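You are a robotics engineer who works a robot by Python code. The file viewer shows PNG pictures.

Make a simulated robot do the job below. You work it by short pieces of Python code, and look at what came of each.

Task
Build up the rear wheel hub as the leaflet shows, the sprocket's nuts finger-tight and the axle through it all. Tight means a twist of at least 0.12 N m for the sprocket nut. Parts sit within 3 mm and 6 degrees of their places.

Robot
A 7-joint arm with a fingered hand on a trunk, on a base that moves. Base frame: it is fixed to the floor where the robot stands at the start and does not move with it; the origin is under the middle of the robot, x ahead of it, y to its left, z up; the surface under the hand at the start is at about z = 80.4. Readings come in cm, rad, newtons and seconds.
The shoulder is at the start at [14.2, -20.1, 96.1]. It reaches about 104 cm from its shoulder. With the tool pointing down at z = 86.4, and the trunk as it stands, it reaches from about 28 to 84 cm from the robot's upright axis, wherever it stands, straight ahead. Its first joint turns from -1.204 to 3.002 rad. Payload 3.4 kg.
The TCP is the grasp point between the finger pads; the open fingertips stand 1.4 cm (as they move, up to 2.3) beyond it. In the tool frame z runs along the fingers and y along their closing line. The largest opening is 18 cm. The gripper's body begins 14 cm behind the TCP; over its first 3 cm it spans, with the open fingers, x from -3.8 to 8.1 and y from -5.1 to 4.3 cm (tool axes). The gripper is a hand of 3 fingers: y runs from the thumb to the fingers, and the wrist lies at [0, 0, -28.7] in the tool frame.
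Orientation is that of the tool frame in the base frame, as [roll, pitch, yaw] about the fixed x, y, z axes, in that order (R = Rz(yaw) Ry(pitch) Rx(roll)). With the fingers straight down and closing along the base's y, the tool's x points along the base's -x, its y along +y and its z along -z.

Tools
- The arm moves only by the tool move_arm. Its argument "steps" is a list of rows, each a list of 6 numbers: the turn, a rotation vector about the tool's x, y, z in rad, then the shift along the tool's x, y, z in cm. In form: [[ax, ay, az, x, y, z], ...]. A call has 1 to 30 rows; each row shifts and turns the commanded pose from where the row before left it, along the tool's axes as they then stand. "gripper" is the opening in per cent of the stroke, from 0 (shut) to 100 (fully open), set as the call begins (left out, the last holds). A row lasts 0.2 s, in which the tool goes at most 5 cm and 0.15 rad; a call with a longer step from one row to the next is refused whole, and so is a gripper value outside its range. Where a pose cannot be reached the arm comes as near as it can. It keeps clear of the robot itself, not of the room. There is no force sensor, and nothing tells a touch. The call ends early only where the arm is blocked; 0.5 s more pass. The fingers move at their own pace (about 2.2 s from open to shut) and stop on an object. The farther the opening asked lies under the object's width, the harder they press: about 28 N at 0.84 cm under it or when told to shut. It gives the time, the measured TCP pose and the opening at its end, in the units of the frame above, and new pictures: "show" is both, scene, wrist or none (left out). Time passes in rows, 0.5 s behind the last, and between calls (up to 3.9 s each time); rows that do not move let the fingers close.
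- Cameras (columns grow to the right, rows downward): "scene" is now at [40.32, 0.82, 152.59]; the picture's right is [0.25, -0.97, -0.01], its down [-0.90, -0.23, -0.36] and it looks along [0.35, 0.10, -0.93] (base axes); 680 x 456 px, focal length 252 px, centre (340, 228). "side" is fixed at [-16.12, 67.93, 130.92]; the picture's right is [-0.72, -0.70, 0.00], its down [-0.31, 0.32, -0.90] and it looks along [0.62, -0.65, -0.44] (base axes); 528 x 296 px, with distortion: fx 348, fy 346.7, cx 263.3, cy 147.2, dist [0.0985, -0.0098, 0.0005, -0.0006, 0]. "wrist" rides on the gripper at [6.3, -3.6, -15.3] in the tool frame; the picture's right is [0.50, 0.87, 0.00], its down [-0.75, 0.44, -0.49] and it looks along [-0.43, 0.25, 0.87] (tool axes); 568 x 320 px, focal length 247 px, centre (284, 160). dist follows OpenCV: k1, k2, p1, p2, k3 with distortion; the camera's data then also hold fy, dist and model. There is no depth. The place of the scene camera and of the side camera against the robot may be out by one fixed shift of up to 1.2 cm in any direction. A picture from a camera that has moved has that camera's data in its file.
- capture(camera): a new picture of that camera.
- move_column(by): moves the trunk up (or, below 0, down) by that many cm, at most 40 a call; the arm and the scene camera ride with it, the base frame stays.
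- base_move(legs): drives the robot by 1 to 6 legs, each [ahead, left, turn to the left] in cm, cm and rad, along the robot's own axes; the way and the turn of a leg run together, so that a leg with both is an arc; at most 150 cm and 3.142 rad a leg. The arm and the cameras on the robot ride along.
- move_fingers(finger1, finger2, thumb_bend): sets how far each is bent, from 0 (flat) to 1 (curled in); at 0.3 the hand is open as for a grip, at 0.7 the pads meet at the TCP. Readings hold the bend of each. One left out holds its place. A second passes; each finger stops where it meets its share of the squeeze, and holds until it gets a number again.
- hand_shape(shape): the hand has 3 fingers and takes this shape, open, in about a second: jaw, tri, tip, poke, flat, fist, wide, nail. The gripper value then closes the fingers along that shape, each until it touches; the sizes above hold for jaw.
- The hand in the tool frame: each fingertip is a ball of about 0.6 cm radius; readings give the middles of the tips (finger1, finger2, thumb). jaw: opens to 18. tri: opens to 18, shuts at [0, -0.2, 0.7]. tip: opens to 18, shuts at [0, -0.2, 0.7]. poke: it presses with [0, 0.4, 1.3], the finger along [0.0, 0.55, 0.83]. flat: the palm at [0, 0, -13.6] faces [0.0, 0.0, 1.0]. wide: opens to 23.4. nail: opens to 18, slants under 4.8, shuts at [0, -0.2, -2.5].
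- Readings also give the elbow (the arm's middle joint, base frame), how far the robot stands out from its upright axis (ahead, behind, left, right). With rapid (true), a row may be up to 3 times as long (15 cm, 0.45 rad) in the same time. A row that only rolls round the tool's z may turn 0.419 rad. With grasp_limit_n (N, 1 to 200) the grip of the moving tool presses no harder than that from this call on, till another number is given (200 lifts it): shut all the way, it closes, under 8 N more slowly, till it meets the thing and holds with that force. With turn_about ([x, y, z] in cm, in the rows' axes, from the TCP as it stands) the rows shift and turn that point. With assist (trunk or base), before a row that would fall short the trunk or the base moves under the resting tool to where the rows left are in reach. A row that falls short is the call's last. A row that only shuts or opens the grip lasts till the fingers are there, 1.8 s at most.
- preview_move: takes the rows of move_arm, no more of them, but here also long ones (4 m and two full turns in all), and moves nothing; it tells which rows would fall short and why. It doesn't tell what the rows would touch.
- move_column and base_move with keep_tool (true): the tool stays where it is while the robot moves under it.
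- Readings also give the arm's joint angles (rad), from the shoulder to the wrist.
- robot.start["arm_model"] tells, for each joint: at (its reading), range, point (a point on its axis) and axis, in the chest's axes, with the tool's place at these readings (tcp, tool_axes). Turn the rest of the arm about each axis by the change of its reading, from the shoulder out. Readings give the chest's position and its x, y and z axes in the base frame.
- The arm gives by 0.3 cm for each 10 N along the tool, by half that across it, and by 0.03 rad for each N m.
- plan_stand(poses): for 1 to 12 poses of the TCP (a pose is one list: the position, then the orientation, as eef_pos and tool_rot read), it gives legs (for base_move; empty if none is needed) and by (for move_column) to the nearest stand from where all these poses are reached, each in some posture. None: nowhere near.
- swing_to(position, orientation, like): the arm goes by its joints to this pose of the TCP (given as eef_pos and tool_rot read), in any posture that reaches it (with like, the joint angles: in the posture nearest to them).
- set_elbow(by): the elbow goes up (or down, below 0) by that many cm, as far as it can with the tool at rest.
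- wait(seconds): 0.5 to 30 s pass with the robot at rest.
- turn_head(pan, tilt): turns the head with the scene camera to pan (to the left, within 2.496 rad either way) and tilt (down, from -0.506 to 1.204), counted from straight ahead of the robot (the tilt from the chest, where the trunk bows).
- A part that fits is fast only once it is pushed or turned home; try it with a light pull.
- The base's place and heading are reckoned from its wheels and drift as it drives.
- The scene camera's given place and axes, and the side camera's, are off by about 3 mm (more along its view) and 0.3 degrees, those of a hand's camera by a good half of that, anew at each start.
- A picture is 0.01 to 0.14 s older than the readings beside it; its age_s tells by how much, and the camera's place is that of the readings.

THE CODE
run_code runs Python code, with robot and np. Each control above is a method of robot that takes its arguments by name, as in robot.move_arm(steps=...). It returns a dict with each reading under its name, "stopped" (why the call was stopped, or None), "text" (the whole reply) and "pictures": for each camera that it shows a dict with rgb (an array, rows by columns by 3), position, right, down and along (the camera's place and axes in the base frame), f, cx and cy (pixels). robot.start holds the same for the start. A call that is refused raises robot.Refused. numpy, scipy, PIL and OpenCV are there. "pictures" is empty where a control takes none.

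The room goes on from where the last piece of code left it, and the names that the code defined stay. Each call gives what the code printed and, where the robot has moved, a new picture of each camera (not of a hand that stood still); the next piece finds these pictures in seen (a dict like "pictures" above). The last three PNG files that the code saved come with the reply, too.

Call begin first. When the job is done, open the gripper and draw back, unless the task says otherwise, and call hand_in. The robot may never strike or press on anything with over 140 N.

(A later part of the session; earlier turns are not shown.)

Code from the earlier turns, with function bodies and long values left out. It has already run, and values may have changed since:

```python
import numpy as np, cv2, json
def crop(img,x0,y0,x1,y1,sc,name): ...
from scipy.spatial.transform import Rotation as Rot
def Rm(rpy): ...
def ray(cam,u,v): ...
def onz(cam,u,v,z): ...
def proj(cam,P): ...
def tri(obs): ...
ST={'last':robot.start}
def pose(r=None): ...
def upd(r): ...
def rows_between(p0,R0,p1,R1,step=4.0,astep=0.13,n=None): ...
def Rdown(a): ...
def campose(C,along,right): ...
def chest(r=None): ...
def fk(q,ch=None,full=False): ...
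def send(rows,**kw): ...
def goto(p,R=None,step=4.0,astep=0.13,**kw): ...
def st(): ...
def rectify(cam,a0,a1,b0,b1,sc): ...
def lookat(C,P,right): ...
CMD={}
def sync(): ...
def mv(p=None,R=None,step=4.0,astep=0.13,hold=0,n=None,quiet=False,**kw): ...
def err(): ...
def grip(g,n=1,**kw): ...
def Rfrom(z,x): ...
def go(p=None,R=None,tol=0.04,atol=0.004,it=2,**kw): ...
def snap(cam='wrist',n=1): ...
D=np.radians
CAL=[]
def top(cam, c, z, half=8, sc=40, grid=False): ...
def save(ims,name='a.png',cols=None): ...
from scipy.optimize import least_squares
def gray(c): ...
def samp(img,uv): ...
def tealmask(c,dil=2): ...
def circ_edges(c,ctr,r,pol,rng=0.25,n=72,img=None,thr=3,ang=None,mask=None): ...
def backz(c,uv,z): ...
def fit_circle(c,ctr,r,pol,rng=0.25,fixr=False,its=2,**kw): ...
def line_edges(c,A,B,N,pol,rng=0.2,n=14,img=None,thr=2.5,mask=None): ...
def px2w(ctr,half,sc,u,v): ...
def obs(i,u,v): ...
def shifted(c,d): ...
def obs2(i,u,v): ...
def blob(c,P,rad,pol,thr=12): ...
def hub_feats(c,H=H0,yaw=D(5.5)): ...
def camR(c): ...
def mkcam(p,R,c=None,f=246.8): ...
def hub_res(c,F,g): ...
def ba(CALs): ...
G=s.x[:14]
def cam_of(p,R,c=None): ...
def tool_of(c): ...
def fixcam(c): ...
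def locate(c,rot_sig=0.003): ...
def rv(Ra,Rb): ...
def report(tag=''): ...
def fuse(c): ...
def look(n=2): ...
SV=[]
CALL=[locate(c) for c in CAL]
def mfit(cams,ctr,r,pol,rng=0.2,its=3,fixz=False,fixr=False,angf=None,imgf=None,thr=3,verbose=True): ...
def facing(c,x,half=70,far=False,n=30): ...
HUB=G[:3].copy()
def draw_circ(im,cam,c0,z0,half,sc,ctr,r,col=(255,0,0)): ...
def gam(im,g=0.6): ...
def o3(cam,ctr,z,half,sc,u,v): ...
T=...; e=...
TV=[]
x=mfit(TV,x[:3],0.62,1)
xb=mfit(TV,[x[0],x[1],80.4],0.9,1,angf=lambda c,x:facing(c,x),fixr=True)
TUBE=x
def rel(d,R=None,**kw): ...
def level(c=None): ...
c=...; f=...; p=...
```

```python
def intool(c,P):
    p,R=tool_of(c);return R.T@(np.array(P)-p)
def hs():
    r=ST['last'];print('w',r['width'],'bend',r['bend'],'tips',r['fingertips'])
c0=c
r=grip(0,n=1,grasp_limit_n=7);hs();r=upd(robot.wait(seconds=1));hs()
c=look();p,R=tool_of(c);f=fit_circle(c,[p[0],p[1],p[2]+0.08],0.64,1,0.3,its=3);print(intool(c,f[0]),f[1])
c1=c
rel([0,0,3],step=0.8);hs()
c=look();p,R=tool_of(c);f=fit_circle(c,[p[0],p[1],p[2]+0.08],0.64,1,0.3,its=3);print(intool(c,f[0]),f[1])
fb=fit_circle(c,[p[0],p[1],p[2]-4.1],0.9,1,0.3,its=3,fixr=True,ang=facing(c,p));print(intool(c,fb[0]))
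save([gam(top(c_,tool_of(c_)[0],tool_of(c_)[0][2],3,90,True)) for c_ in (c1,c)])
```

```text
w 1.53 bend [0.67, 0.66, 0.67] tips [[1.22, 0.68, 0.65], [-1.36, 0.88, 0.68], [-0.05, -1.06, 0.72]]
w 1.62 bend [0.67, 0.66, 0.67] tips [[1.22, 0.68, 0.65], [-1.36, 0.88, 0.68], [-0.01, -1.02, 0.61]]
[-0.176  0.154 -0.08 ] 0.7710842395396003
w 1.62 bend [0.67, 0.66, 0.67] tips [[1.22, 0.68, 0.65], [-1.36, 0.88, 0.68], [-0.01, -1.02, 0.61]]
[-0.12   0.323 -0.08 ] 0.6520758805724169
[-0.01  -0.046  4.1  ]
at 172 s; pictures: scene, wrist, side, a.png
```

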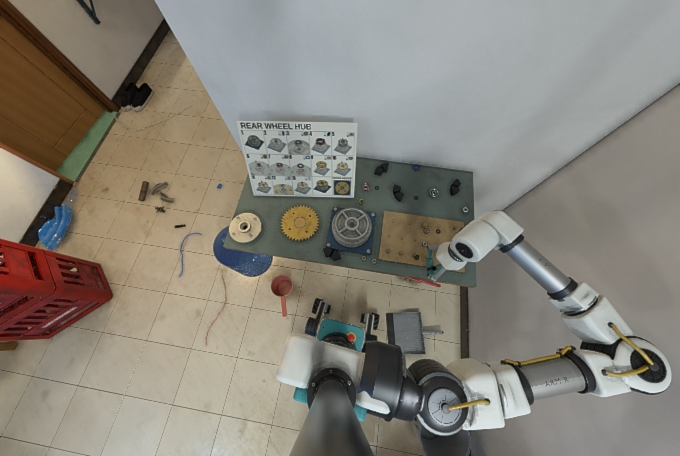

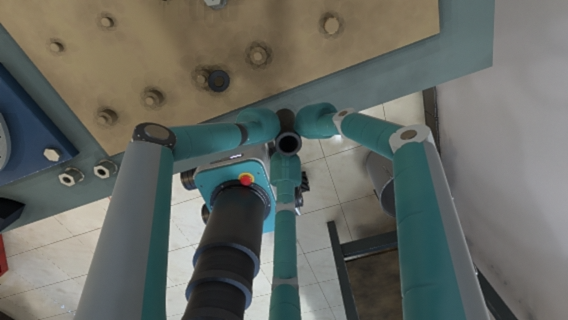

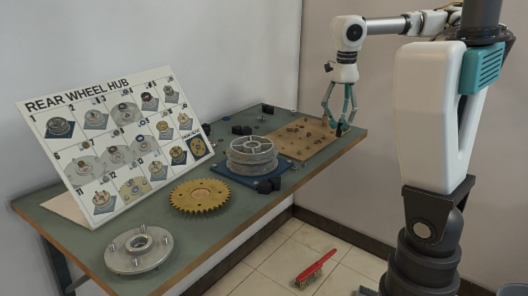

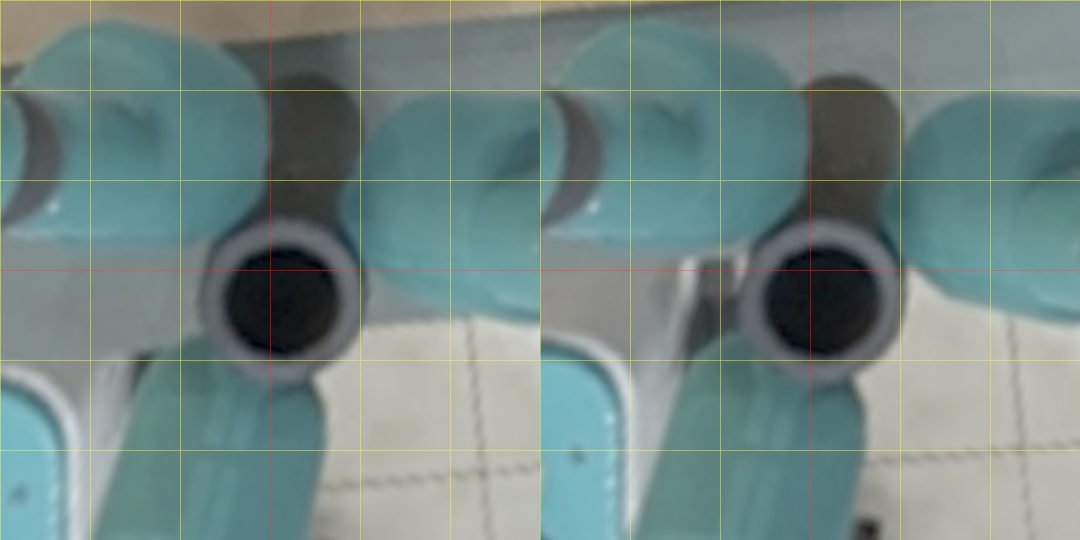

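```python
def tipcircle(r=None):
    t=np.array((r or ST['last'])['fingertips']);A=np.c_[2*t[:,:2],np.ones(3)];s=np.linalg.solve(A,(t[:,:2]**2).sum(1))
    return np.r_[s[:2],t[:,2].mean()],float(np.sqrt(s[2]+s[0]**2+s[1]**2))
print(tipcircle())
rel([0,0,-2.5],step=0.8);rel([0,0,-0.5],step=0.25)
r=grip(13,n=3);hs();r=grip(22,n=3);hs()
r=upd(robot.hand_shape(shape='tri'));hs()
r=grip(20,n=3);hs()
c=look();p,R=tool_of(c);f=fit_circle(c,[p[0],p[1],TUBE[2]],0.64,1,0.3,its=3);print(p,intool(c,f[0]),f[1])
save(gam(top(c,p,TUBE[2],3,90,True)))
```

```text
(array([-0.104,  0.343,  0.647]), 1.3661281043487796)
w 2.42 bend [0.65, 0.65, 0.65] tips [[1.48, 0.87, 0.76], [-1.54, 0.96, 0.71], [0.04, -1.66, 0.74]]
w 3.86 bend [0.61, 0.61, 0.61] tips [[2.19, 1.26, 0.73], [-2.28, 1.27, 0.87], [-0.03, -2.63, 0.73]]
w 17.89 bend [0.3, 0.3, 0.29] tips [[8.29, 4.72, 0.69], [-8.43, 4.83, 0.62], [0.05, -9.6, 0.84]]
w 3.6 bend [0.62, 0.62, 0.62] tips [[2.2, 1.11, 0.7], [-2.09, 1.26, 0.7], [-0.05, -2.32, 0.69]]
[ 39.785 -25.549  84.58 ] [-0.115  0.155 -0.006] 0.6481073703467852
at 181 s; pictures: scene, wrist, side, a.png
```

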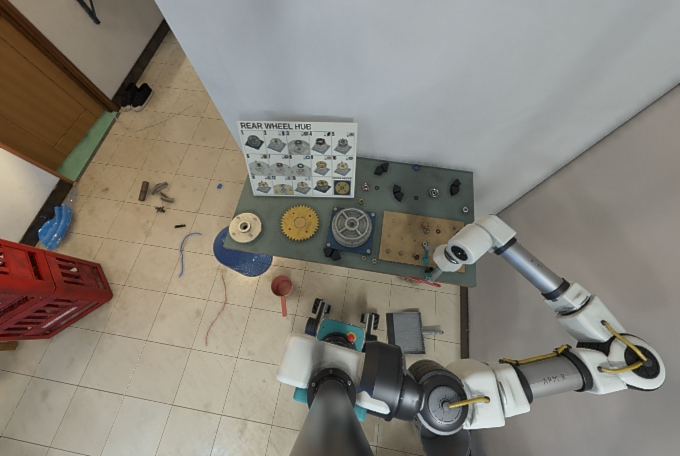

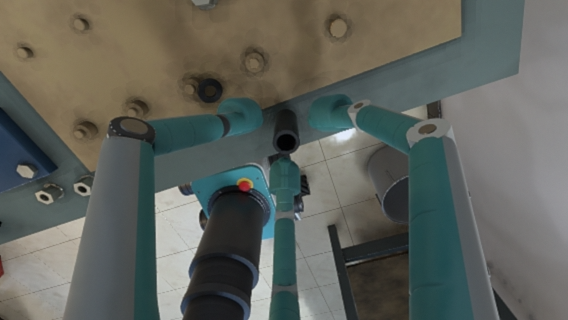

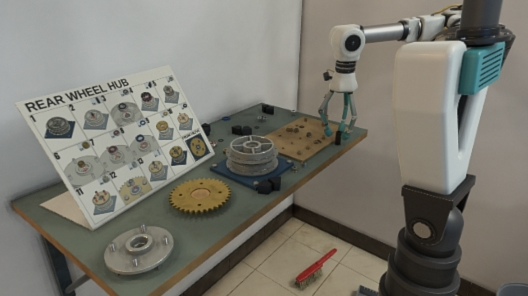

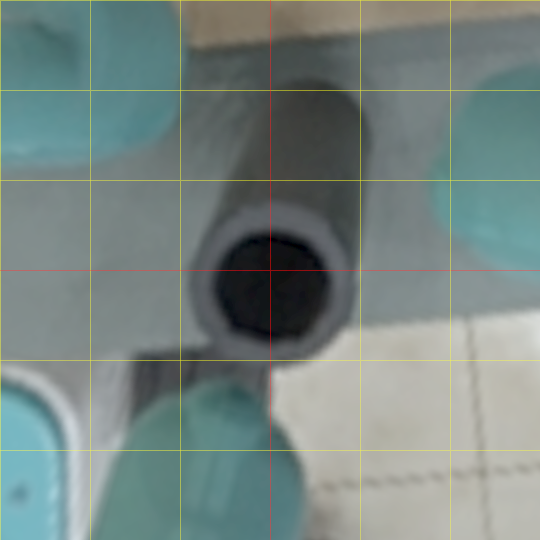

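```python
def ring_in_hand(r,zoff,pol=1,rng=0.3,ctr=None,**kw):
    c=look();p,R=tool_of(c);t,_=tipcircle()
    if ctr is not None:t=np.array(ctr)
    P=p+R@np.array([t[0],t[1],zoff]);f=fit_circle(c,P,r,pol,rng,its=3,**kw)
    return intool(c,f[0]),f[1],c
r=grip(8.5,n=5);hs();print(tipcircle());print(ring_in_hand(0.64,0,rng=0.2)[:2])
r=grip(0,n=3,grasp_limit_n=10);hs();print(tipcircle());a=ring_in_hand(0.64,0,rng=0.2);print(a[:2]);c=a[2]
save(gam(top(c,tool_of(c)[0],TUBE[2],3,90,True)))
```

```text
w 1.81 bend [0.67, 0.67, 0.65] tips [[1.1, 0.62, 0.68], [-1.19, 0.66, 0.71], [0.08, -1.55, 0.72]]
(array([-0.059, -0.16 ,  0.703]), 1.3969769929432003)
(array([-0.022, -0.174,  0.   ]), np.float64(0.6636671900903681))
w 1.86 bend [0.68, 0.67, 0.65] tips [[1.1, 0.62, 0.55], [-1.19, 0.66, 0.71], [-0.02, -1.43, 0.56]]
(array([-0.058, -0.079,  0.607]), 1.3519883557042922)
(array([-0.064, -0.139, -0.   ]), np.float64(0.6632420486205339))
at 184 s; pictures: scene, wrist, side, a.png
```

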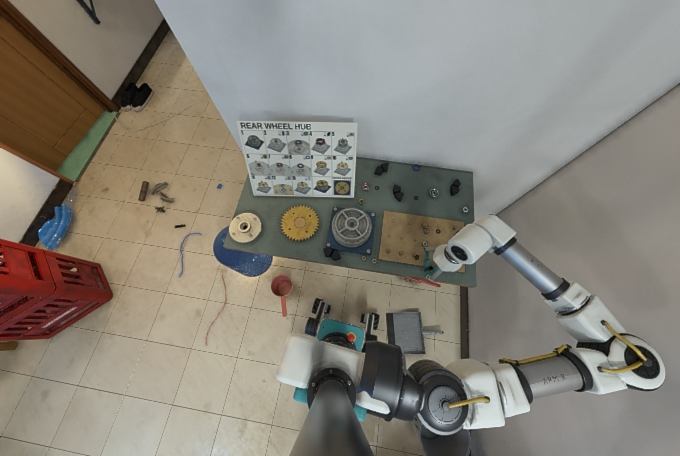

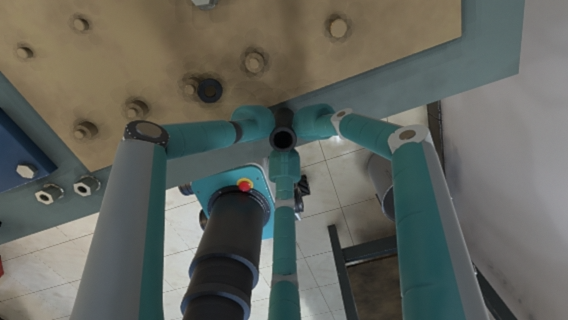

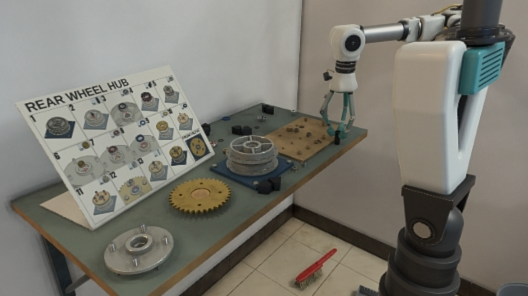

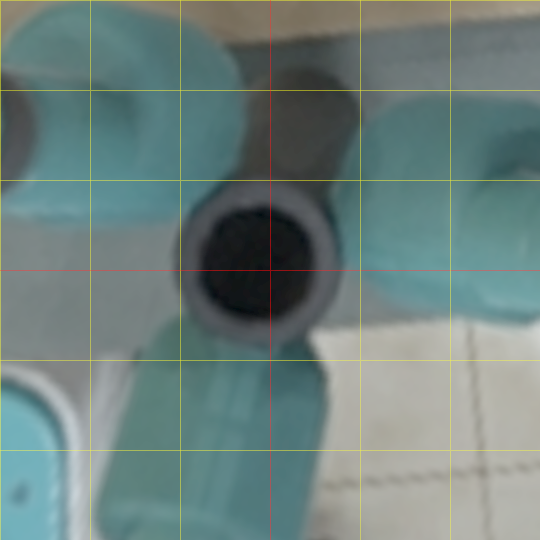

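```python
r=grip(15,n=4);hs()
tgt=np.array([-0.03,-0.15,0])
for i in range(3):
    c=look();p,R=tool_of(c);f=fit_circle(c,[p[0],p[1],TUBE[2]],0.64,1,0.2,its=3);t=intool(c,f[0]);print(t,f[1])
    d=R@(t-tgt)
    if np.linalg.norm(d[:2])<0.05:break
    rel([d[0],d[1],0])
r=grip(8.5,n=5);hs();print(tipcircle());print(ring_in_hand(0.64,0,rng=0.2)[:2])
r=grip(0,n=3,grasp_limit_n=10);hs();print(tipcircle());a=ring_in_hand(0.64,0,rng=0.2);print(a[:2]);c1=a[2]
rel([0,0,3],step=0.8);hs()
a=ring_in_hand(0.64,0,rng=0.2);print(a[:2]);c=a[2];p,R=tool_of(c)
fb=fit_circle(c,p+R@[0,-0.1,4.2],0.9,1,0.3,its=3,fixr=True,ang=facing(c,p,50));print(intool(c,fb[0]))
save([gam(draw_circ(top(c_,tool_of(c_)[0],tool_of(c_)[0][2],3,90,True),c,p,p[2],3,90,fb[0],0.9)) for c_ in (c1,c)])
```

```text
w 2.63 bend [0.64, 0.64, 0.64] tips [[1.66, 1.1, 0.73], [-1.79, 1.01, 0.79], [-0.03, -1.91, 0.74]]
[-0.048 -0.141 -0.007] 0.6483257767469994
w 1.77 bend [0.67, 0.67, 0.66] tips [[1.13, 0.77, 0.58], [-1.22, 0.75, 0.74], [0.02, -1.32, 0.69]]
(array([-0.039,  0.051,  0.67 ]), 1.3723453835352464)
(array([-0.035,  0.062,  0.   ]), np.float64(0.6544560101034856))
w 1.83 bend [0.67, 0.67, 0.66] tips [[1.13, 0.77, 0.58], [-1.22, 0.75, 0.74], [-0.03, -1.3, 0.56]]
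(array([-0.039,  0.065,  0.627]), 1.365146115752828)
(array([-0.03 ,  0.093,  0.   ]), np.float64(0.6543203335060757))
w 1.83 bend [0.67, 0.67, 0.66] tips [[1.13, 0.77, 0.58], [-1.22, 0.75, 0.74], [-0.03, -1.3, 0.56]]
(array([-0.028,  0.094,  0.   ]), np.float64(0.6587156026861025))
[ 0.055 -0.148  4.2  ]
at 189 s; pictures: scene, wrist, side, a.png
```

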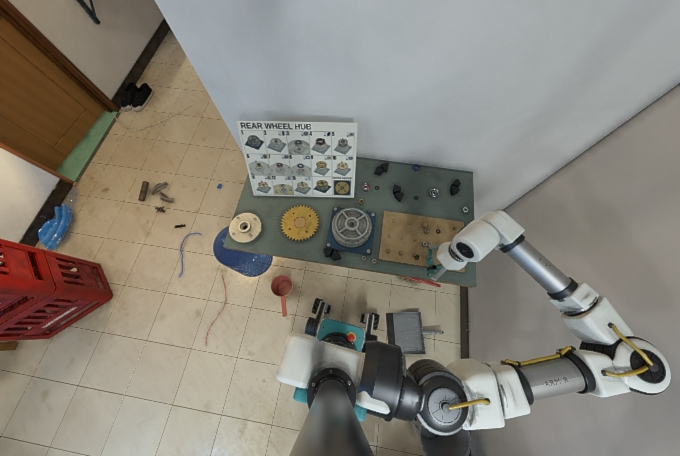

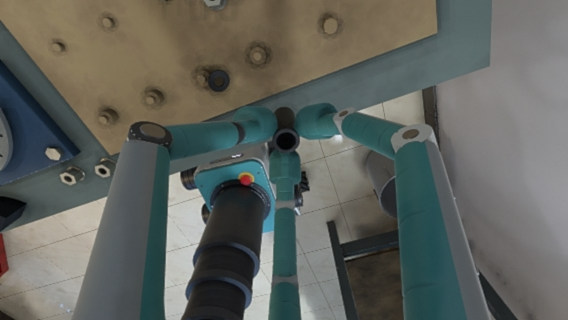

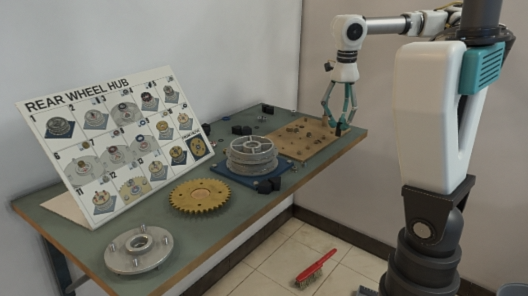

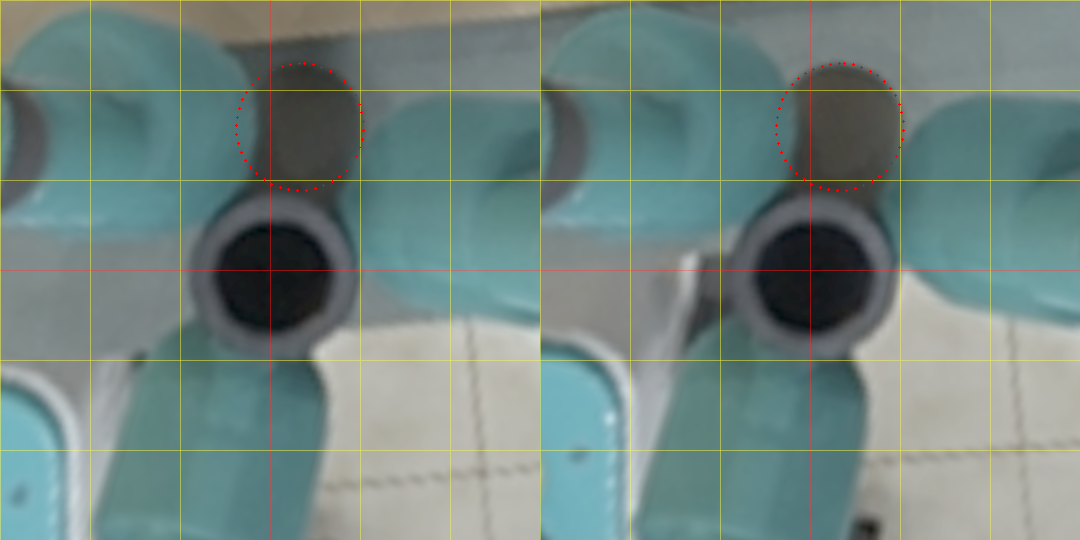

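```python
def Ralign(a,axis_t):
    """tool orientation with turn a, so that the tool-frame direction axis_t points straight down"""
    u=np.array(axis_t,float);u/=np.linalg.norm(u);v=np.cross(u,[0,0,1.]);s=np.linalg.norm(v)
    return Rdown(a)@(Rot.from_rotvec(v/s*np.arcsin(s)).as_matrix() if s>1e-9 else np.eye(3))
def locate(c,rot_sig=0.002,prior=True):
    c0=fuse(c) if 'fused' not in c else c
    f3=fit_circle(c0,G[:3],G[6],1,0.3,fixr=True,its=3,n=120); c1=shifted(c0,G[:3]-f3[0])
    F=hub_feats(c1,G[:3],G[3]);R=camR(c1);dd=c0['position']-c1['position']
    def f(d):
        return np.concatenate([np.arcsinh(hub_res(mkcam(c1['position']+d[:3],Rot.from_rotvec(d[3:]).as_matrix()@R),F,G)/0.15),(d[:3]-dd)/0.1,d[3:]/rot_sig])
    d=least_squares(f,np.zeros(6),x_scale='jac',loss='soft_l1',f_scale=1.0).x
    o=mkcam(c1['position']+d[:3],Rot.from_rotvec(d[3:]).as_matrix()@R,c);o['shift']=o['position']-c0['position'];return o
LOC=locate
def servo(pt_t,target,Rw,tol=0.03,its=4,ztol=0.1,step=1.0,loc=None,verbose=True):
    """bring the tool-frame point pt_t to target (hub-based frame)"""
    for i in range(its):
        c=(loc or LOC)(snap(n=2));p,R=tool_of(c);P=p+R@pt_t;d=np.array(target)-P;er=Rot.from_matrix(Rw@R.T).as_rotvec()
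        if verbose: print('  at',P,'d',d,'rot',(er*1000).round(1),'shift',c['shift'])
        if (np.linalg.norm(d[:2])<tol and abs(d[2])<ztol and np.linalg.norm(er)<0.008) or i==its-1: break
        if np.linalg.norm(er)<0.005: er=er*0
        Rn=Rot.from_rotvec(er).as_matrix()
        mv(CMD['p']+d+R@pt_t-Rn@R@pt_t,Rn@CMD['R'],hold=2,quiet=True,step=step)
    return c
bot=np.array([-0.04,-0.10,4.25]);Rw=Ralign(D(135),[-0.01,-0.195,4.2])
rel([0,0,12]);mv([HUB[0],HUB[1],99],Rw,quiet=True);mv(np.r_[HUB[:2],88.8]-Rw@bot,Rw,hold=2,quiet=True);hs()
c=servo(bot,np.r_[HUB[:2],88.6],Rw)
c=servo(bot,np.r_[HUB[:2],87.4],Rw)
p,R=tool_of(c)
im=top(c,HUB,87.04,3,120,False);draw_circ(im,c,HUB,87.04,3,120,np.r_[HUB[:2],87.04],0.99);draw_circ(im,c,HUB,87.04,3,120,p+R@bot,0.9,(0,255,0));save(gam(im))
print(ring_in_hand(0.64,0,rng=0.2)[:2])
```

```text
w 1.72 bend [0.67, 0.67, 0.66] tips [[1.13, 0.77, 0.58], [-1.19, 0.58, 0.71], [0.01, -1.28, 0.72]]
  at [48.215  5.746 88.714] d [ 0.127  0.056 -0.114] rot [ 7.5  7.4 -1.2] shift [-0.082 -0.025 -0.004]
  at [48.347  5.833 88.621] d [-0.005 -0.032 -0.021] rot [-0.9  3.2 -1.1] shift [-0.047 -0.067 -0.024]
  at [48.343  5.809 88.51 ] d [-0.001 -0.008  0.09 ] rot [-1.1  3.1 -1.3] shift [-0.057  0.021  0.028]
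  at [48.342  5.809 88.51 ] d [-0.    -0.008 -1.11 ] rot [-1.2  3.1 -1.2] shift [-0.058  0.02   0.028]
  at [48.362  5.794 87.44 ] d [-0.02   0.007 -0.04 ] rot [-1.5  2.7 -1.4] shift [-0.111 -0.016  0.01 ]
(array([ 0.017,  0.027, -0.002]), np.float64(0.6690054548766307))
at 198 s; pictures: scene, wrist, side, a.png
```

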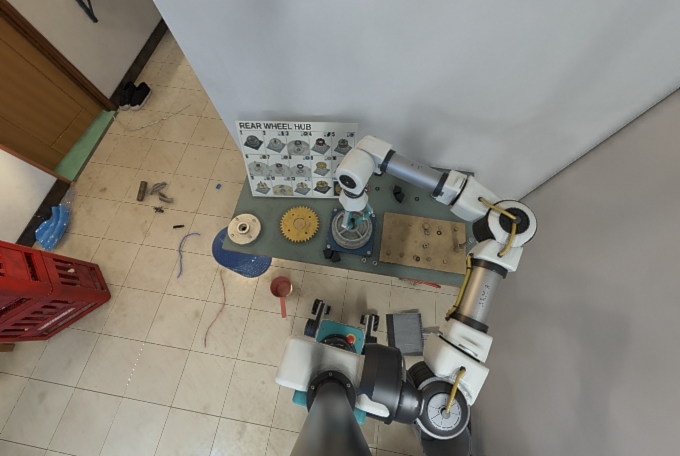

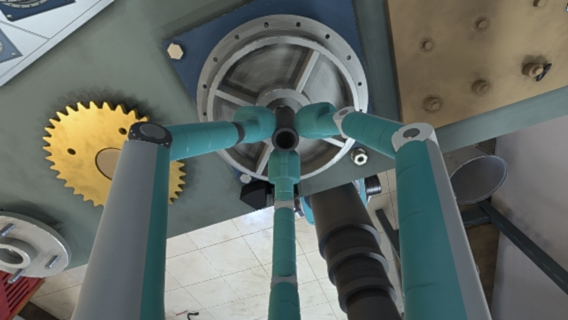

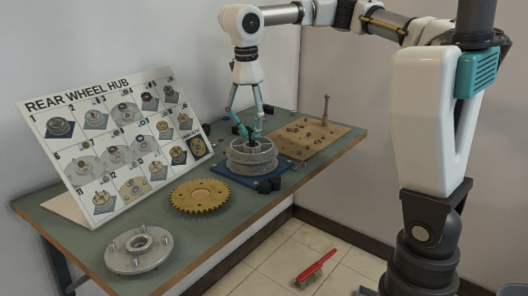

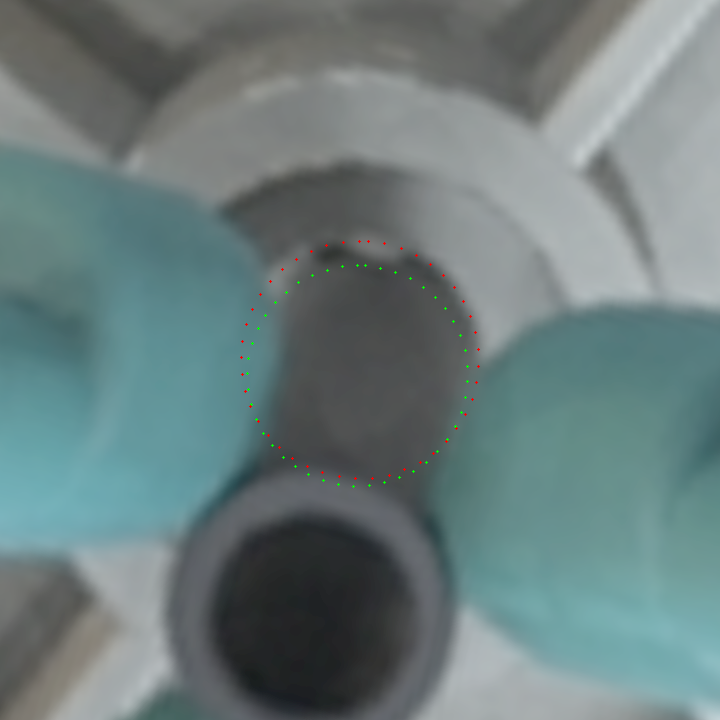

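```python
for dz in (0.8,0.8,0.7):
    rel([0,0,-dz],step=0.2);hs()
    a=ring_in_hand(0.64,0,rng=0.2);c=LOC(snap());p,R=tool_of(c);print(a[:2],'tool',p,'bot',p+R@bot,'cmd',CMD['p'])
    if np.linalg.norm(a[0][:2]-[0.0,0.05])>0.15: print('slip?');break
save(gam(top(c,HUB,p[2],3,100,True)))
```

```text
w 1.87 bend [0.67, 0.67, 0.66] tips [[1.13, 0.77, 0.58], [-1.24, 0.6, 0.61], [-0.03, -1.26, 0.74]]
(array([ 0.032,  0.032, -0.002]), np.float64(0.6710068735444564)) tool [48.475  5.887 90.877] bot [48.401  5.846 86.626] cmd [48.585  5.833 91.006]
w 1.86 bend [0.67, 0.67, 0.66] tips [[1.13, 0.77, 0.58], [-1.24, 0.6, 0.61], [-0.03, -1.26, 0.74]]
(array([ 0.031,  0.034, -0.002]), np.float64(0.6686738275333103)) tool [48.44   5.908 90.067] bot [48.375  5.866 85.816] cmd [48.585  5.833 90.206]
w 1.87 bend [0.67, 0.67, 0.66] tips [[1.13, 0.77, 0.58], [-1.24, 0.6, 0.61], [0.06, -1.23, 0.66]]
(array([0.026, 0.096, 0.   ]), np.float64(0.669155319153934)) tool [48.431  5.918 89.415] bot [48.363  5.88  85.165] cmd [48.585  5.833 89.506]
at 203 s; pictures: scene, wrist, side, a.png
```

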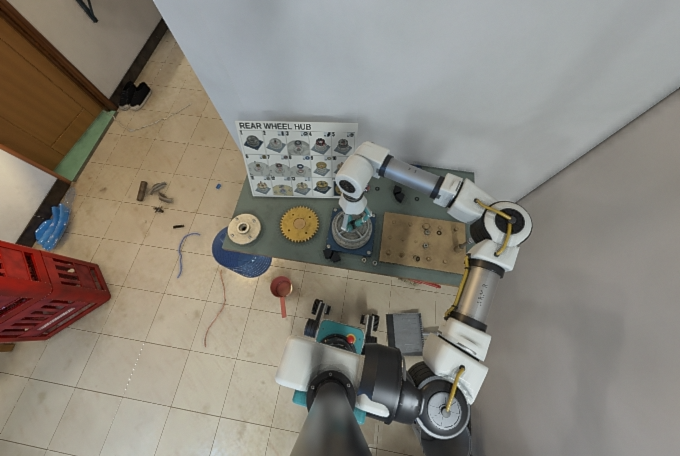

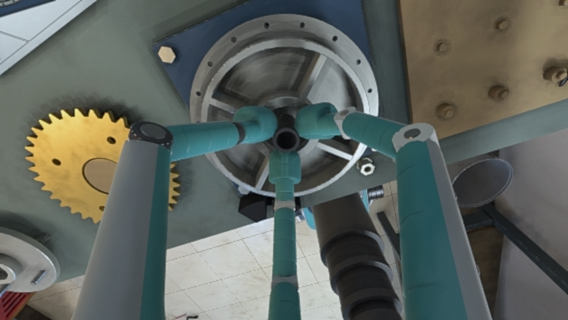

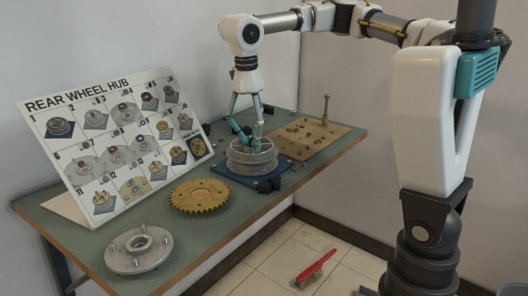

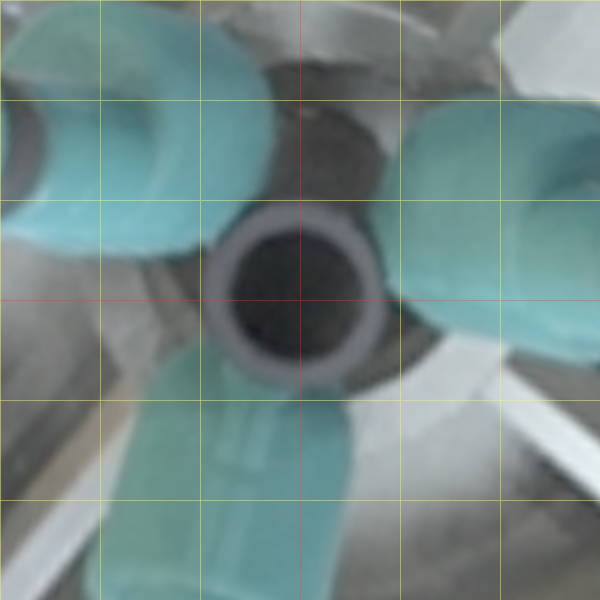

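```python
r=grip(18,n=4);hs()
mv(np.r_[HUB[:2],90.0],Rdown(D(135)),hold=2,quiet=True)
c=servo(np.zeros(3),np.r_[HUB[:2],89.8],Rdown(D(135)))
c_in=c
for i in range(8):
    rel([0,0,-0.15]);c=LOC(snap());p,R=tool_of(c);t=np.array(ST['last']['fingertips'])
    print('cmd',CMD['p'][2].round(3),'img',p,'read',ST['last']['eef_pos'][2],'tips z',t[:,2],'r',np.hypot(t[:,0],t[:,1]))
    if i==0: off=p[2]-CMD['p'][2]
    if p[2]-CMD['p'][2]-off>0.2: break
rel([0,0,2])
c=LOC(snap(n=2))
save([gam(top(c,HUB,87.04,3,100,True))])
```

```text
w 3.3 bend [0.63, 0.63, 0.63] tips [[1.91, 1.12, 0.71], [-1.89, 1.11, 0.68], [-0.05, -2.27, 0.69]]
  at [48.218  5.872 89.914] d [ 0.124 -0.071 -0.114] rot [ 3.8  6.2 -1.9] shift [-0.046 -0.026 -0.027]
  at [48.284  5.806 89.756] d [ 0.058 -0.004  0.044] rot [-3.3 -4.4 -1.6] shift [-0.1   -0.017 -0.028]
  at [48.313  5.832 89.833] d [ 0.029 -0.031 -0.033] rot [ 0.7 -1.9 -1.8] shift [-0.126  0.009 -0.028]
  at [48.366  5.812 89.794] d [-0.024 -0.011  0.006] rot [-0.1 -2.7 -1.8] shift [-0.036 -0.033  0.016]
cmd 89.748 img [48.446  5.793 89.674] read 89.7 tips z [0.71 0.68 0.69] r [2.214 2.192 2.271]
cmd 89.598 img [48.379  5.821 89.503] read 89.6 tips z [0.71 0.68 0.69] r [2.214 2.192 2.271]
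cmd 89.448 img [48.358  5.818 89.39 ] read 89.46 tips z [0.71 0.68 0.69] r [2.214 2.192 2.271]
cmd 89.298 img [48.418  5.812 89.226] read 89.23 tips z [0.71 0.68 0.69] r [2.214 2.192 2.271]
cmd 89.148 img [48.393  5.791 89.188] read 89.19 tips z [0.71 0.68 0.69] r [2.214 2.192 2.271]
cmd 88.998 img [48.377  5.778 89.187] read 89.18 tips z [0.71 0.68 0.69] r [2.214 2.192 2.271]
at 213 s; pictures: scene, wrist, side, a.png
```

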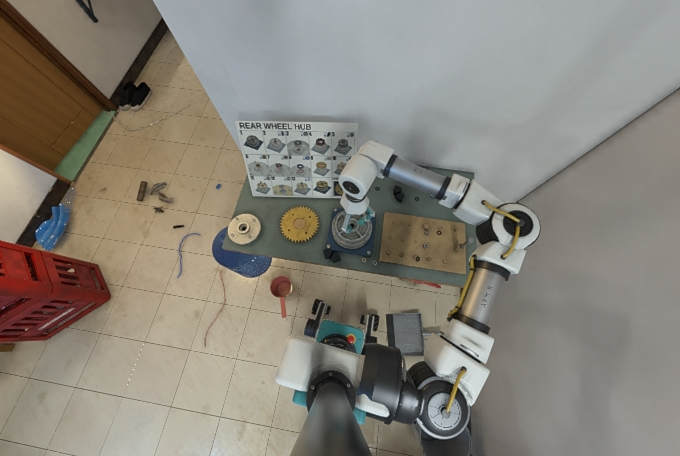

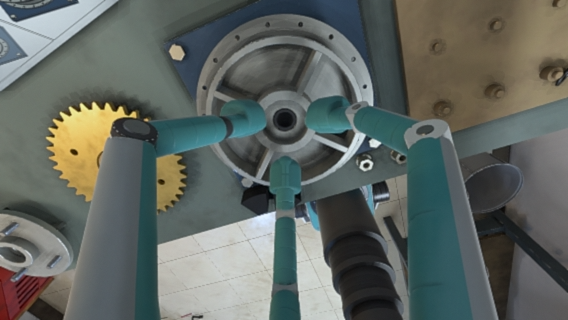

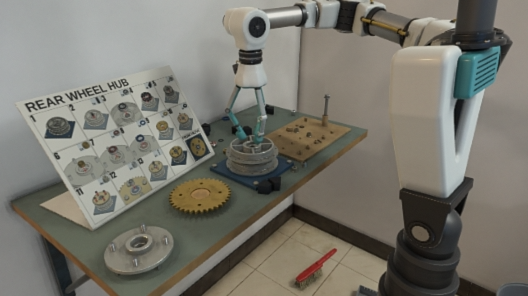

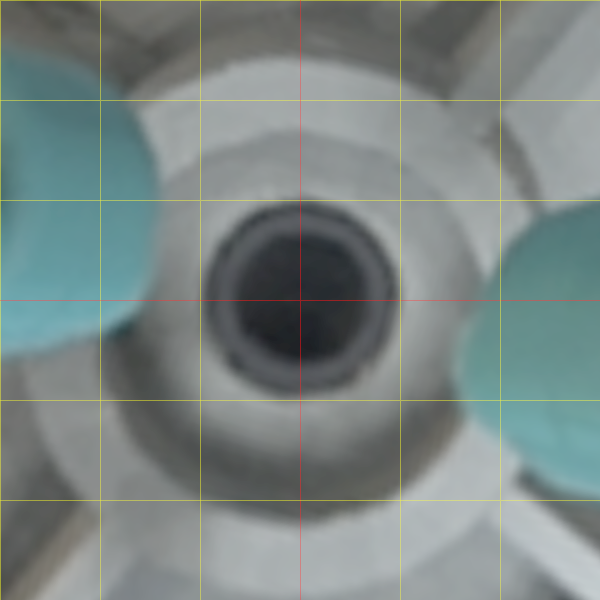

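```python
print(mfit([c],np.r_[HUB[:2],87.04],0.64,1,fixz=True))
rel([0,0,8],gripper=42.)
B0=np.array([73.5,-24.0,81.4])
f=mfit([SV[3],SV[4]],B0,1.8,-1,0.4,fixz=True)
mv([f[0],f[1],97],Rdown(D(135)),quiet=True)
BV=[]
for a in (45,135,225):
    mv([f[0],f[1],85.0],Rdown(D(a)),hold=2,quiet=True);BV.append(look());st()
save([gam(top(c,f,81.4,2.5,100,True),0.8) for c in BV])
```

```text
[48.358  5.778 87.04   0.671] n [72] med 0.008
[48.358  5.778 87.04   0.671]
[ 73.398 -23.957  81.4     1.427] n [38, 47] med 0.043
t 220.1 pos [73.58, -23.84, 85.3] rot [-3.137, 0.0, -2.357] w 7.52 tri q [1.778, 0.545, -1.766, 0.866, -1.428, 1.496, 1.094] trunk [-25.3, 29.0]
t 223.3 pos [73.43, -23.87, 85.13] rot [-3.141, -0.005, -0.782] w 7.52 tri q [1.756, 0.553, -1.71, 0.874, -1.471, 1.515, -0.471] trunk [-25.3, 29.0]
t 226.5 pos [73.45, -23.82, 85.11] rot [3.137, -0.002, 0.79] w 7.52 tri q [1.728, 0.546, -1.676, 0.857, -1.497, 1.524, -2.053] trunk [-25.3, 29.0]
at 227 s; pictures: scene, wrist, side, a.png
```

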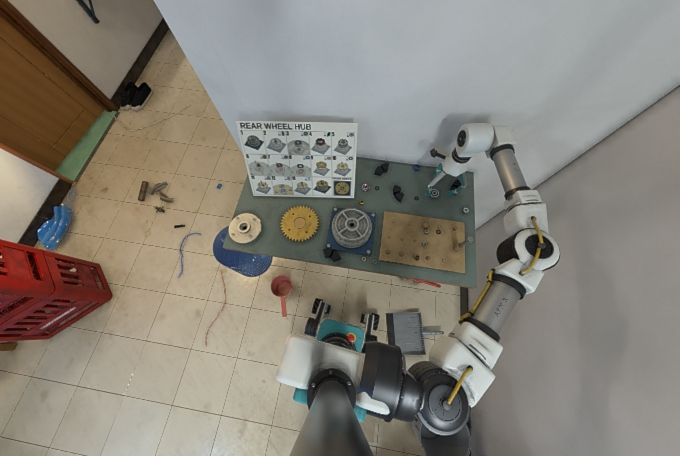

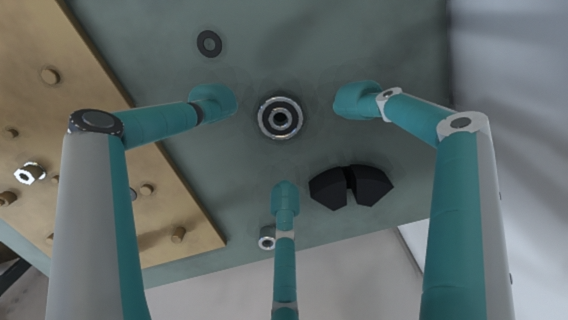

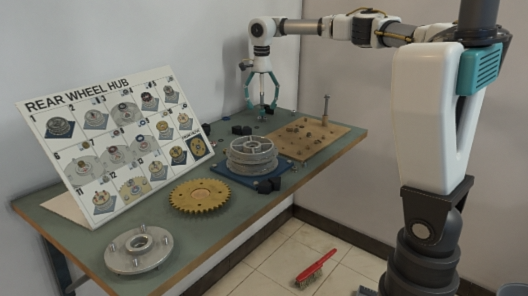

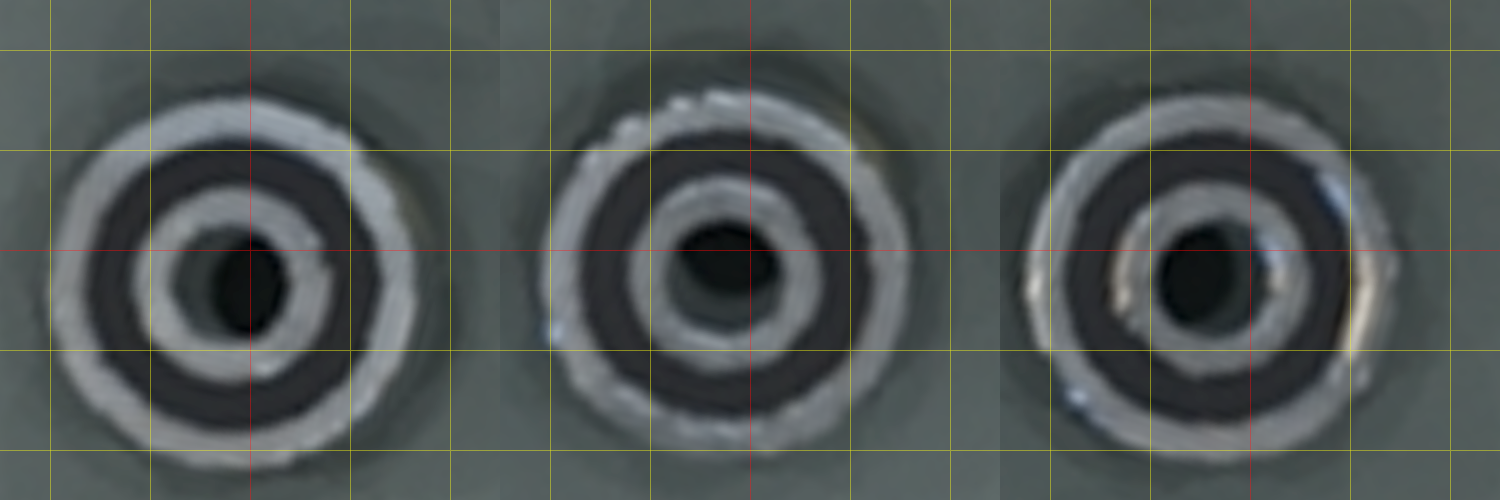

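```python
x1=mfit(BV,[73.13,-23.7,81.35],1.47,1,0.25);x2=mfit(BV,x1[:3],0.97,-1,0.2);x3=mfit(BV,x1[:3],1.83,-1,0.2,fixz=True,angf=lambda c,x:facing(c,x,80,far=True));x4=mfit(BV,x1[:3],0.6,1,0.15,fixz=True)
for c in BV:
    f1=fit_circle(c,x1[:3],1.47,1,0.2);f3=fit_circle(c,f1[0],1.83,-1,0.15);f4=fit_circle(c,f1[0],0.6,1,0.15)
    fb=fit_circle(c,f1[0]-[0,0,1],0.6,-1,0.15,fixr=True,ang=facing(c,f1[0],40,far=True))
    # depth of the bore's lower edge
    zz=[]
    for u in fb[2]:
        s=least_squares(lambda z:np.linalg.norm(backz(c,u,z[0])[:2]-f1[0][:2])-f4[1],[80.4]);zz.append(x1[2]-s.x[0])
    print(f1[:2],f3[:2],f4[1],np.median(zz))
BRG=x1
# table edge at the wall
c=BV[2];print(backz(c,[[449,20],[449,100],[440,200],[396,228]],80.4))
c=SV[5];print(backz(c,[[110,0],[200,147],[254,220]],80.4))
c=SV[3];print(backz(c,[[80,45],[200,215]],80.4))
```

```text
[ 73.067 -23.676  81.1     1.504] n [72, 72, 72] med 0.012
[ 73.069 -23.681  81.122   0.974] n [72, 72, 72] med 0.01
[ 73.067 -23.676  81.1     1.867] n [30, 27, 25] med 0.017
[ 73.05  -23.674  81.1     0.603] n [72, 72, 72] med 0.022
Traceback (most recent call last):
  File "code35", line 8, in <module>
    for u in fb[2]:
             ~~^^^
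TypeError: 'NoneType' object is not subscriptable
at 227 s; pictures: none, as the robot has not moved
```

```python
def ggray(c,g=0.5): return 255*(gray(c)/255)**g
def bore_depth(c,ctr,r,guess,pol=1,half=35,rng=0.2):
    uv=circ_edges(c,np.array(ctr)-[0,0,guess],r,pol,rng,img=ggray(c),ang=facing(c,np.array(ctr),half,far=True,n=15),thr=1.5)
    return [round(ctr[2]-least_squares(lambda z:np.linalg.norm(backz(c,u,z[0])[:2]-ctr[:2])-r,[ctr[2]-guess]).x[0],2) for u in uv]
for c in BV:
    f1=fit_circle(c,x1[:3],1.5,1,0.2);f3=fit_circle(c,f1[0],1.85,-1,0.15);f4=fit_circle(c,f1[0],0.6,1,0.15)
    print(f1[:2],f3[:2],f4[1],np.median(bore_depth(c,f1[0],f4[1],0.9)))
BRG=x1
c=BV[2];print(backz(c,[[449,20],[449,100],[440,200],[396,228]],80.4))
c=SV[5];print(backz(c,[[110,0],[200,147],[254,220]],80.4))
c=SV[3];print(backz(c,[[80,45],[200,215]],80.4))
save([gam(top(SV[i],(78,-12),80.4,14,25,True),0.7) for i in (3,5)])
```

```text
(array([ 73.071, -23.681,  81.1  ]), np.float64(1.508648891240093)) (array([ 73.078, -23.67 ,  81.1  ]), np.float64(1.8625821551268908)) 0.6126951192861492 1.09
(array([ 73.046, -23.681,  81.1  ]), np.float64(1.4985784594290203)) (array([ 73.034, -23.676,  81.1  ]), np.float64(1.8558844169609883)) 0.6036370878308625 1.02
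(array([ 73.082, -23.667,  81.1  ]), np.float64(1.5026938229770321)) (array([ 73.073, -23.677,  81.1  ]), np.float64(1.8582906744769467)) 0.5979748098843941 0.95
[[ 86.466 -19.846  80.4  ]
 [ 86.835 -25.852  80.4  ]
 [ 86.608 -36.538  80.4  ]
 [ 82.08  -39.4    80.4  ]]
[[ 86.358 -21.78   80.4  ]
 [ 84.486  -2.663  80.4  ]
 [ 81.443  12.831  80.4  ]]
[[ 87.651 -39.009  80.4  ]
 [ 85.011  -9.218  80.4  ]]
at 227 s; pictures: a.png
```

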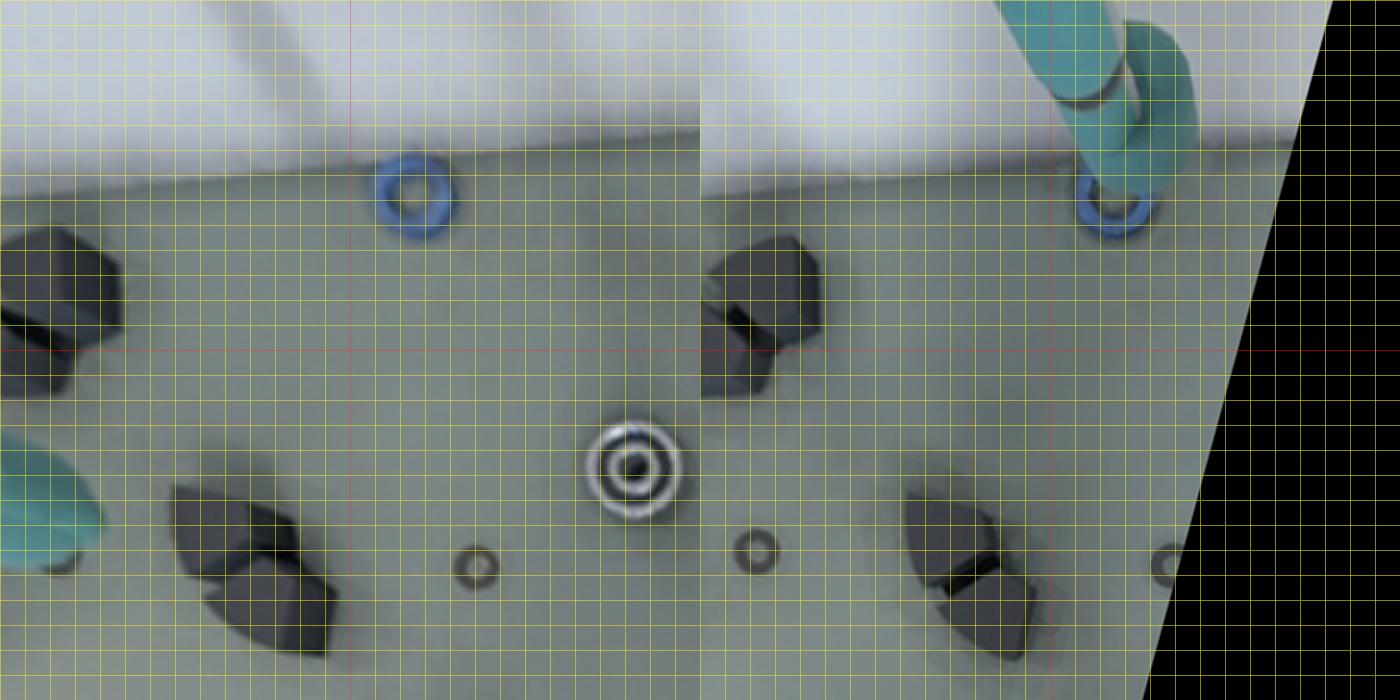

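```python
def zread(n=1):
    c=look(1);return tool_of(c)[0][2]
def touch(step=0.12,maxd=1.2,thr=0.22,loc=None,verbose=True):
    """go down in small steps till the hand lags; returns the height at which it stands"""
    Z=[];C=[]
    for i in range(int(maxd/step)+1):
        if i: rel([0,0,-step],hold=1)
        z=tool_of(loc(snap()))[0][2] if loc else zread()
        Z.append(z);C.append(CMD['p'][2]);d=np.array(Z)-np.array(C)
        if len(Z)>=3 and d[-1]-np.min(d[:-2])>thr and Z[-3]-Z[-1]<step*0.9: break
    else:
        print('no contact');
    if verbose: print('cmd',np.round(C,2),'z',np.round(Z,2))
    return Z[-1],Z[-1]-C[-1]-np.median(d[:max(1,len(d)-3)])
def center_on(ctr,r,pol,tgt=(0,0),z=None,tol=0.04,its=3,rng=0.25,**kw):
    ctr=np.array(ctr,float)
    for i in range(its):
        c=look();p,R=tool_of(c);f=fit_circle(c,ctr,r,pol,rng,its=3,**kw);ctr=f[0]
        d=ctr-(p+R@np.array([tgt[0],tgt[1],p[2]-ctr[2]]));d[2]=0 if z is None or i>0 else z-p[2]
        print('  obj',ctr,round(f[1],3),'tool',p,'d',d,'tilt',(np.cross(R[:,2],[0,0,-1])*1000).round(1))
        if (np.linalg.norm(d[:2])<tol and abs(d[2])<0.1) or i==its-1:break
        rel(d,step=0.8)
    return c,ctr
def relevel(Rw):
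    c=look(1);p,R=tool_of(c);CMD['R']=R;mv(CMD['p'],Rw,hold=2,quiet=True)
mv([BRG[0],BRG[1],84],Rdown(D(45)),gripper=29.,hold=2,quiet=True);relevel(Rdown(D(45)))
c,ctr=center_on(np.r_[BRG[:2],81.15],1.5,1,z=82.3)
zt,pr=touch();print(zt,pr,'table',zt-1.385)
rel([0,0,pr+0.2])
c,ctr=center_on(np.r_[ctr[:2],zt-1.385+1.05],1.5,1)
```

```text
obj [ 72.981 -23.732  81.15 ] 1.504 tool [ 73.043 -23.578  84.08 ] d [-0.048 -0.141 -1.78 ] tilt [ 4.7 -4.6  0. ]
  obj [ 73.058 -23.722  81.15 ] 1.509 tool [ 73.078 -23.764  82.525] d [-0.013  0.047  0.   ] tilt [ 3.8 -5.1  0. ]
  obj [ 73.082 -23.598  81.15 ] 1.51 tool [ 73.1   -23.567  82.413] d [-0.012 -0.026  0.   ] tilt [ 4.  -5.2  0. ]
cmd [82.22 82.1  81.98 81.86 81.74 81.62 81.5  81.38 81.26 81.14 81.02] z [82.41 82.37 82.28 81.99 81.87 81.76 81.64 81.57 81.43 81.41 81.4 ]
81.39980454750248 0.21568932827168652 table 80.01480454750248
  obj [ 73.062 -23.674  81.065] 1.52 tool [ 73.029 -23.711  81.614] d [0.035 0.039 0.   ] tilt [ 4.8 -4.1  0. ]
  obj [ 73.065 -23.617  81.065] 1.523 tool [ 73.022 -23.575  81.698] d [ 0.046 -0.04   0.   ] tilt [ 3.9 -5.1  0. ]
  obj [ 73.066 -23.614  81.065] 1.523 tool [ 73.021 -23.564  81.699] d [ 0.048 -0.048  0.   ] tilt [ 3.8 -5.2  0. ]
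at 243 s; pictures: scene, wrist, side
```

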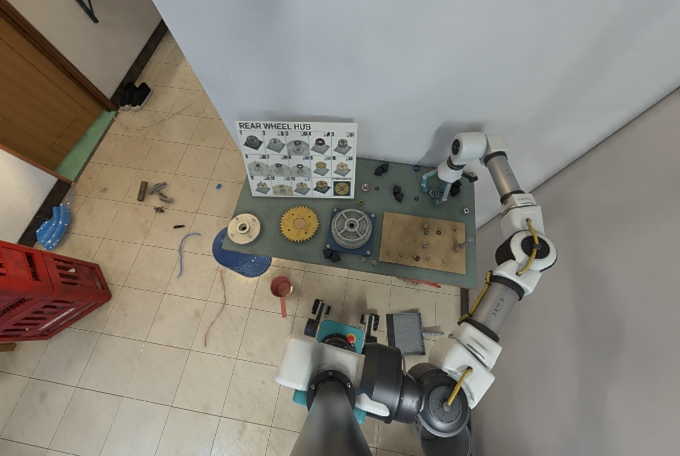

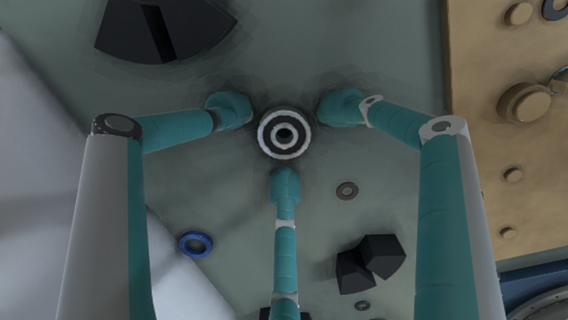

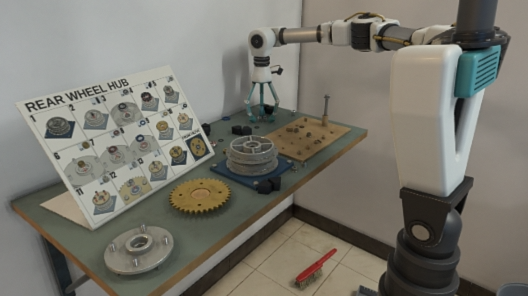

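```python
rel([0.03,-0.03,-0.12]);c=look();p,R=tool_of(c);print(p)
f=fit_circle(c,[ctr[0],ctr[1],81.1],1.5,1,0.2);print('before',intool(c,f[0]),f[1]);zb=intool(c,f[0])[2]
r=grip(22,n=2);r=grip(18.5,n=5,grasp_limit_n=12);hs();print(tipcircle())
print(ring_in_hand(1.5,zb,rng=0.25)[:2])
rel([0,0,2.4],step=0.8);hs();print(tipcircle())
a=ring_in_hand(1.5,zb,rng=0.25);print(a[:2]);c=a[2];p,R=tool_of(c)
save(gam(top(c,p,p[2]-zb,3,100,True),0.8))
```

```text
[ 73.146 -23.598  81.594]
before [0.044 0.044 0.494] 1.5176457179454006
w 3.64 bend [0.63, 0.63, 0.62] tips [[1.84, 1.13, 0.6], [-1.86, 1.08, 0.65], [0.05, -2.25, 0.6]]
(array([ 0.006, -0.063,  0.617]), 2.1878453793898314)
(array([-0.08 ,  0.006,  0.494]), np.float64(1.5163385026708494))
w 3.6 bend [0.63, 0.63, 0.62] tips [[1.84, 1.13, 0.6], [-1.86, 1.08, 0.65], [0.05, -2.25, 0.6]]
(array([ 0.006, -0.063,  0.617]), 2.1878453793898314)
(array([-0.076, -0.   ,  0.494]), np.float64(1.5131904652842822))
at 248 s; pictures: scene, wrist, side, a.png
```

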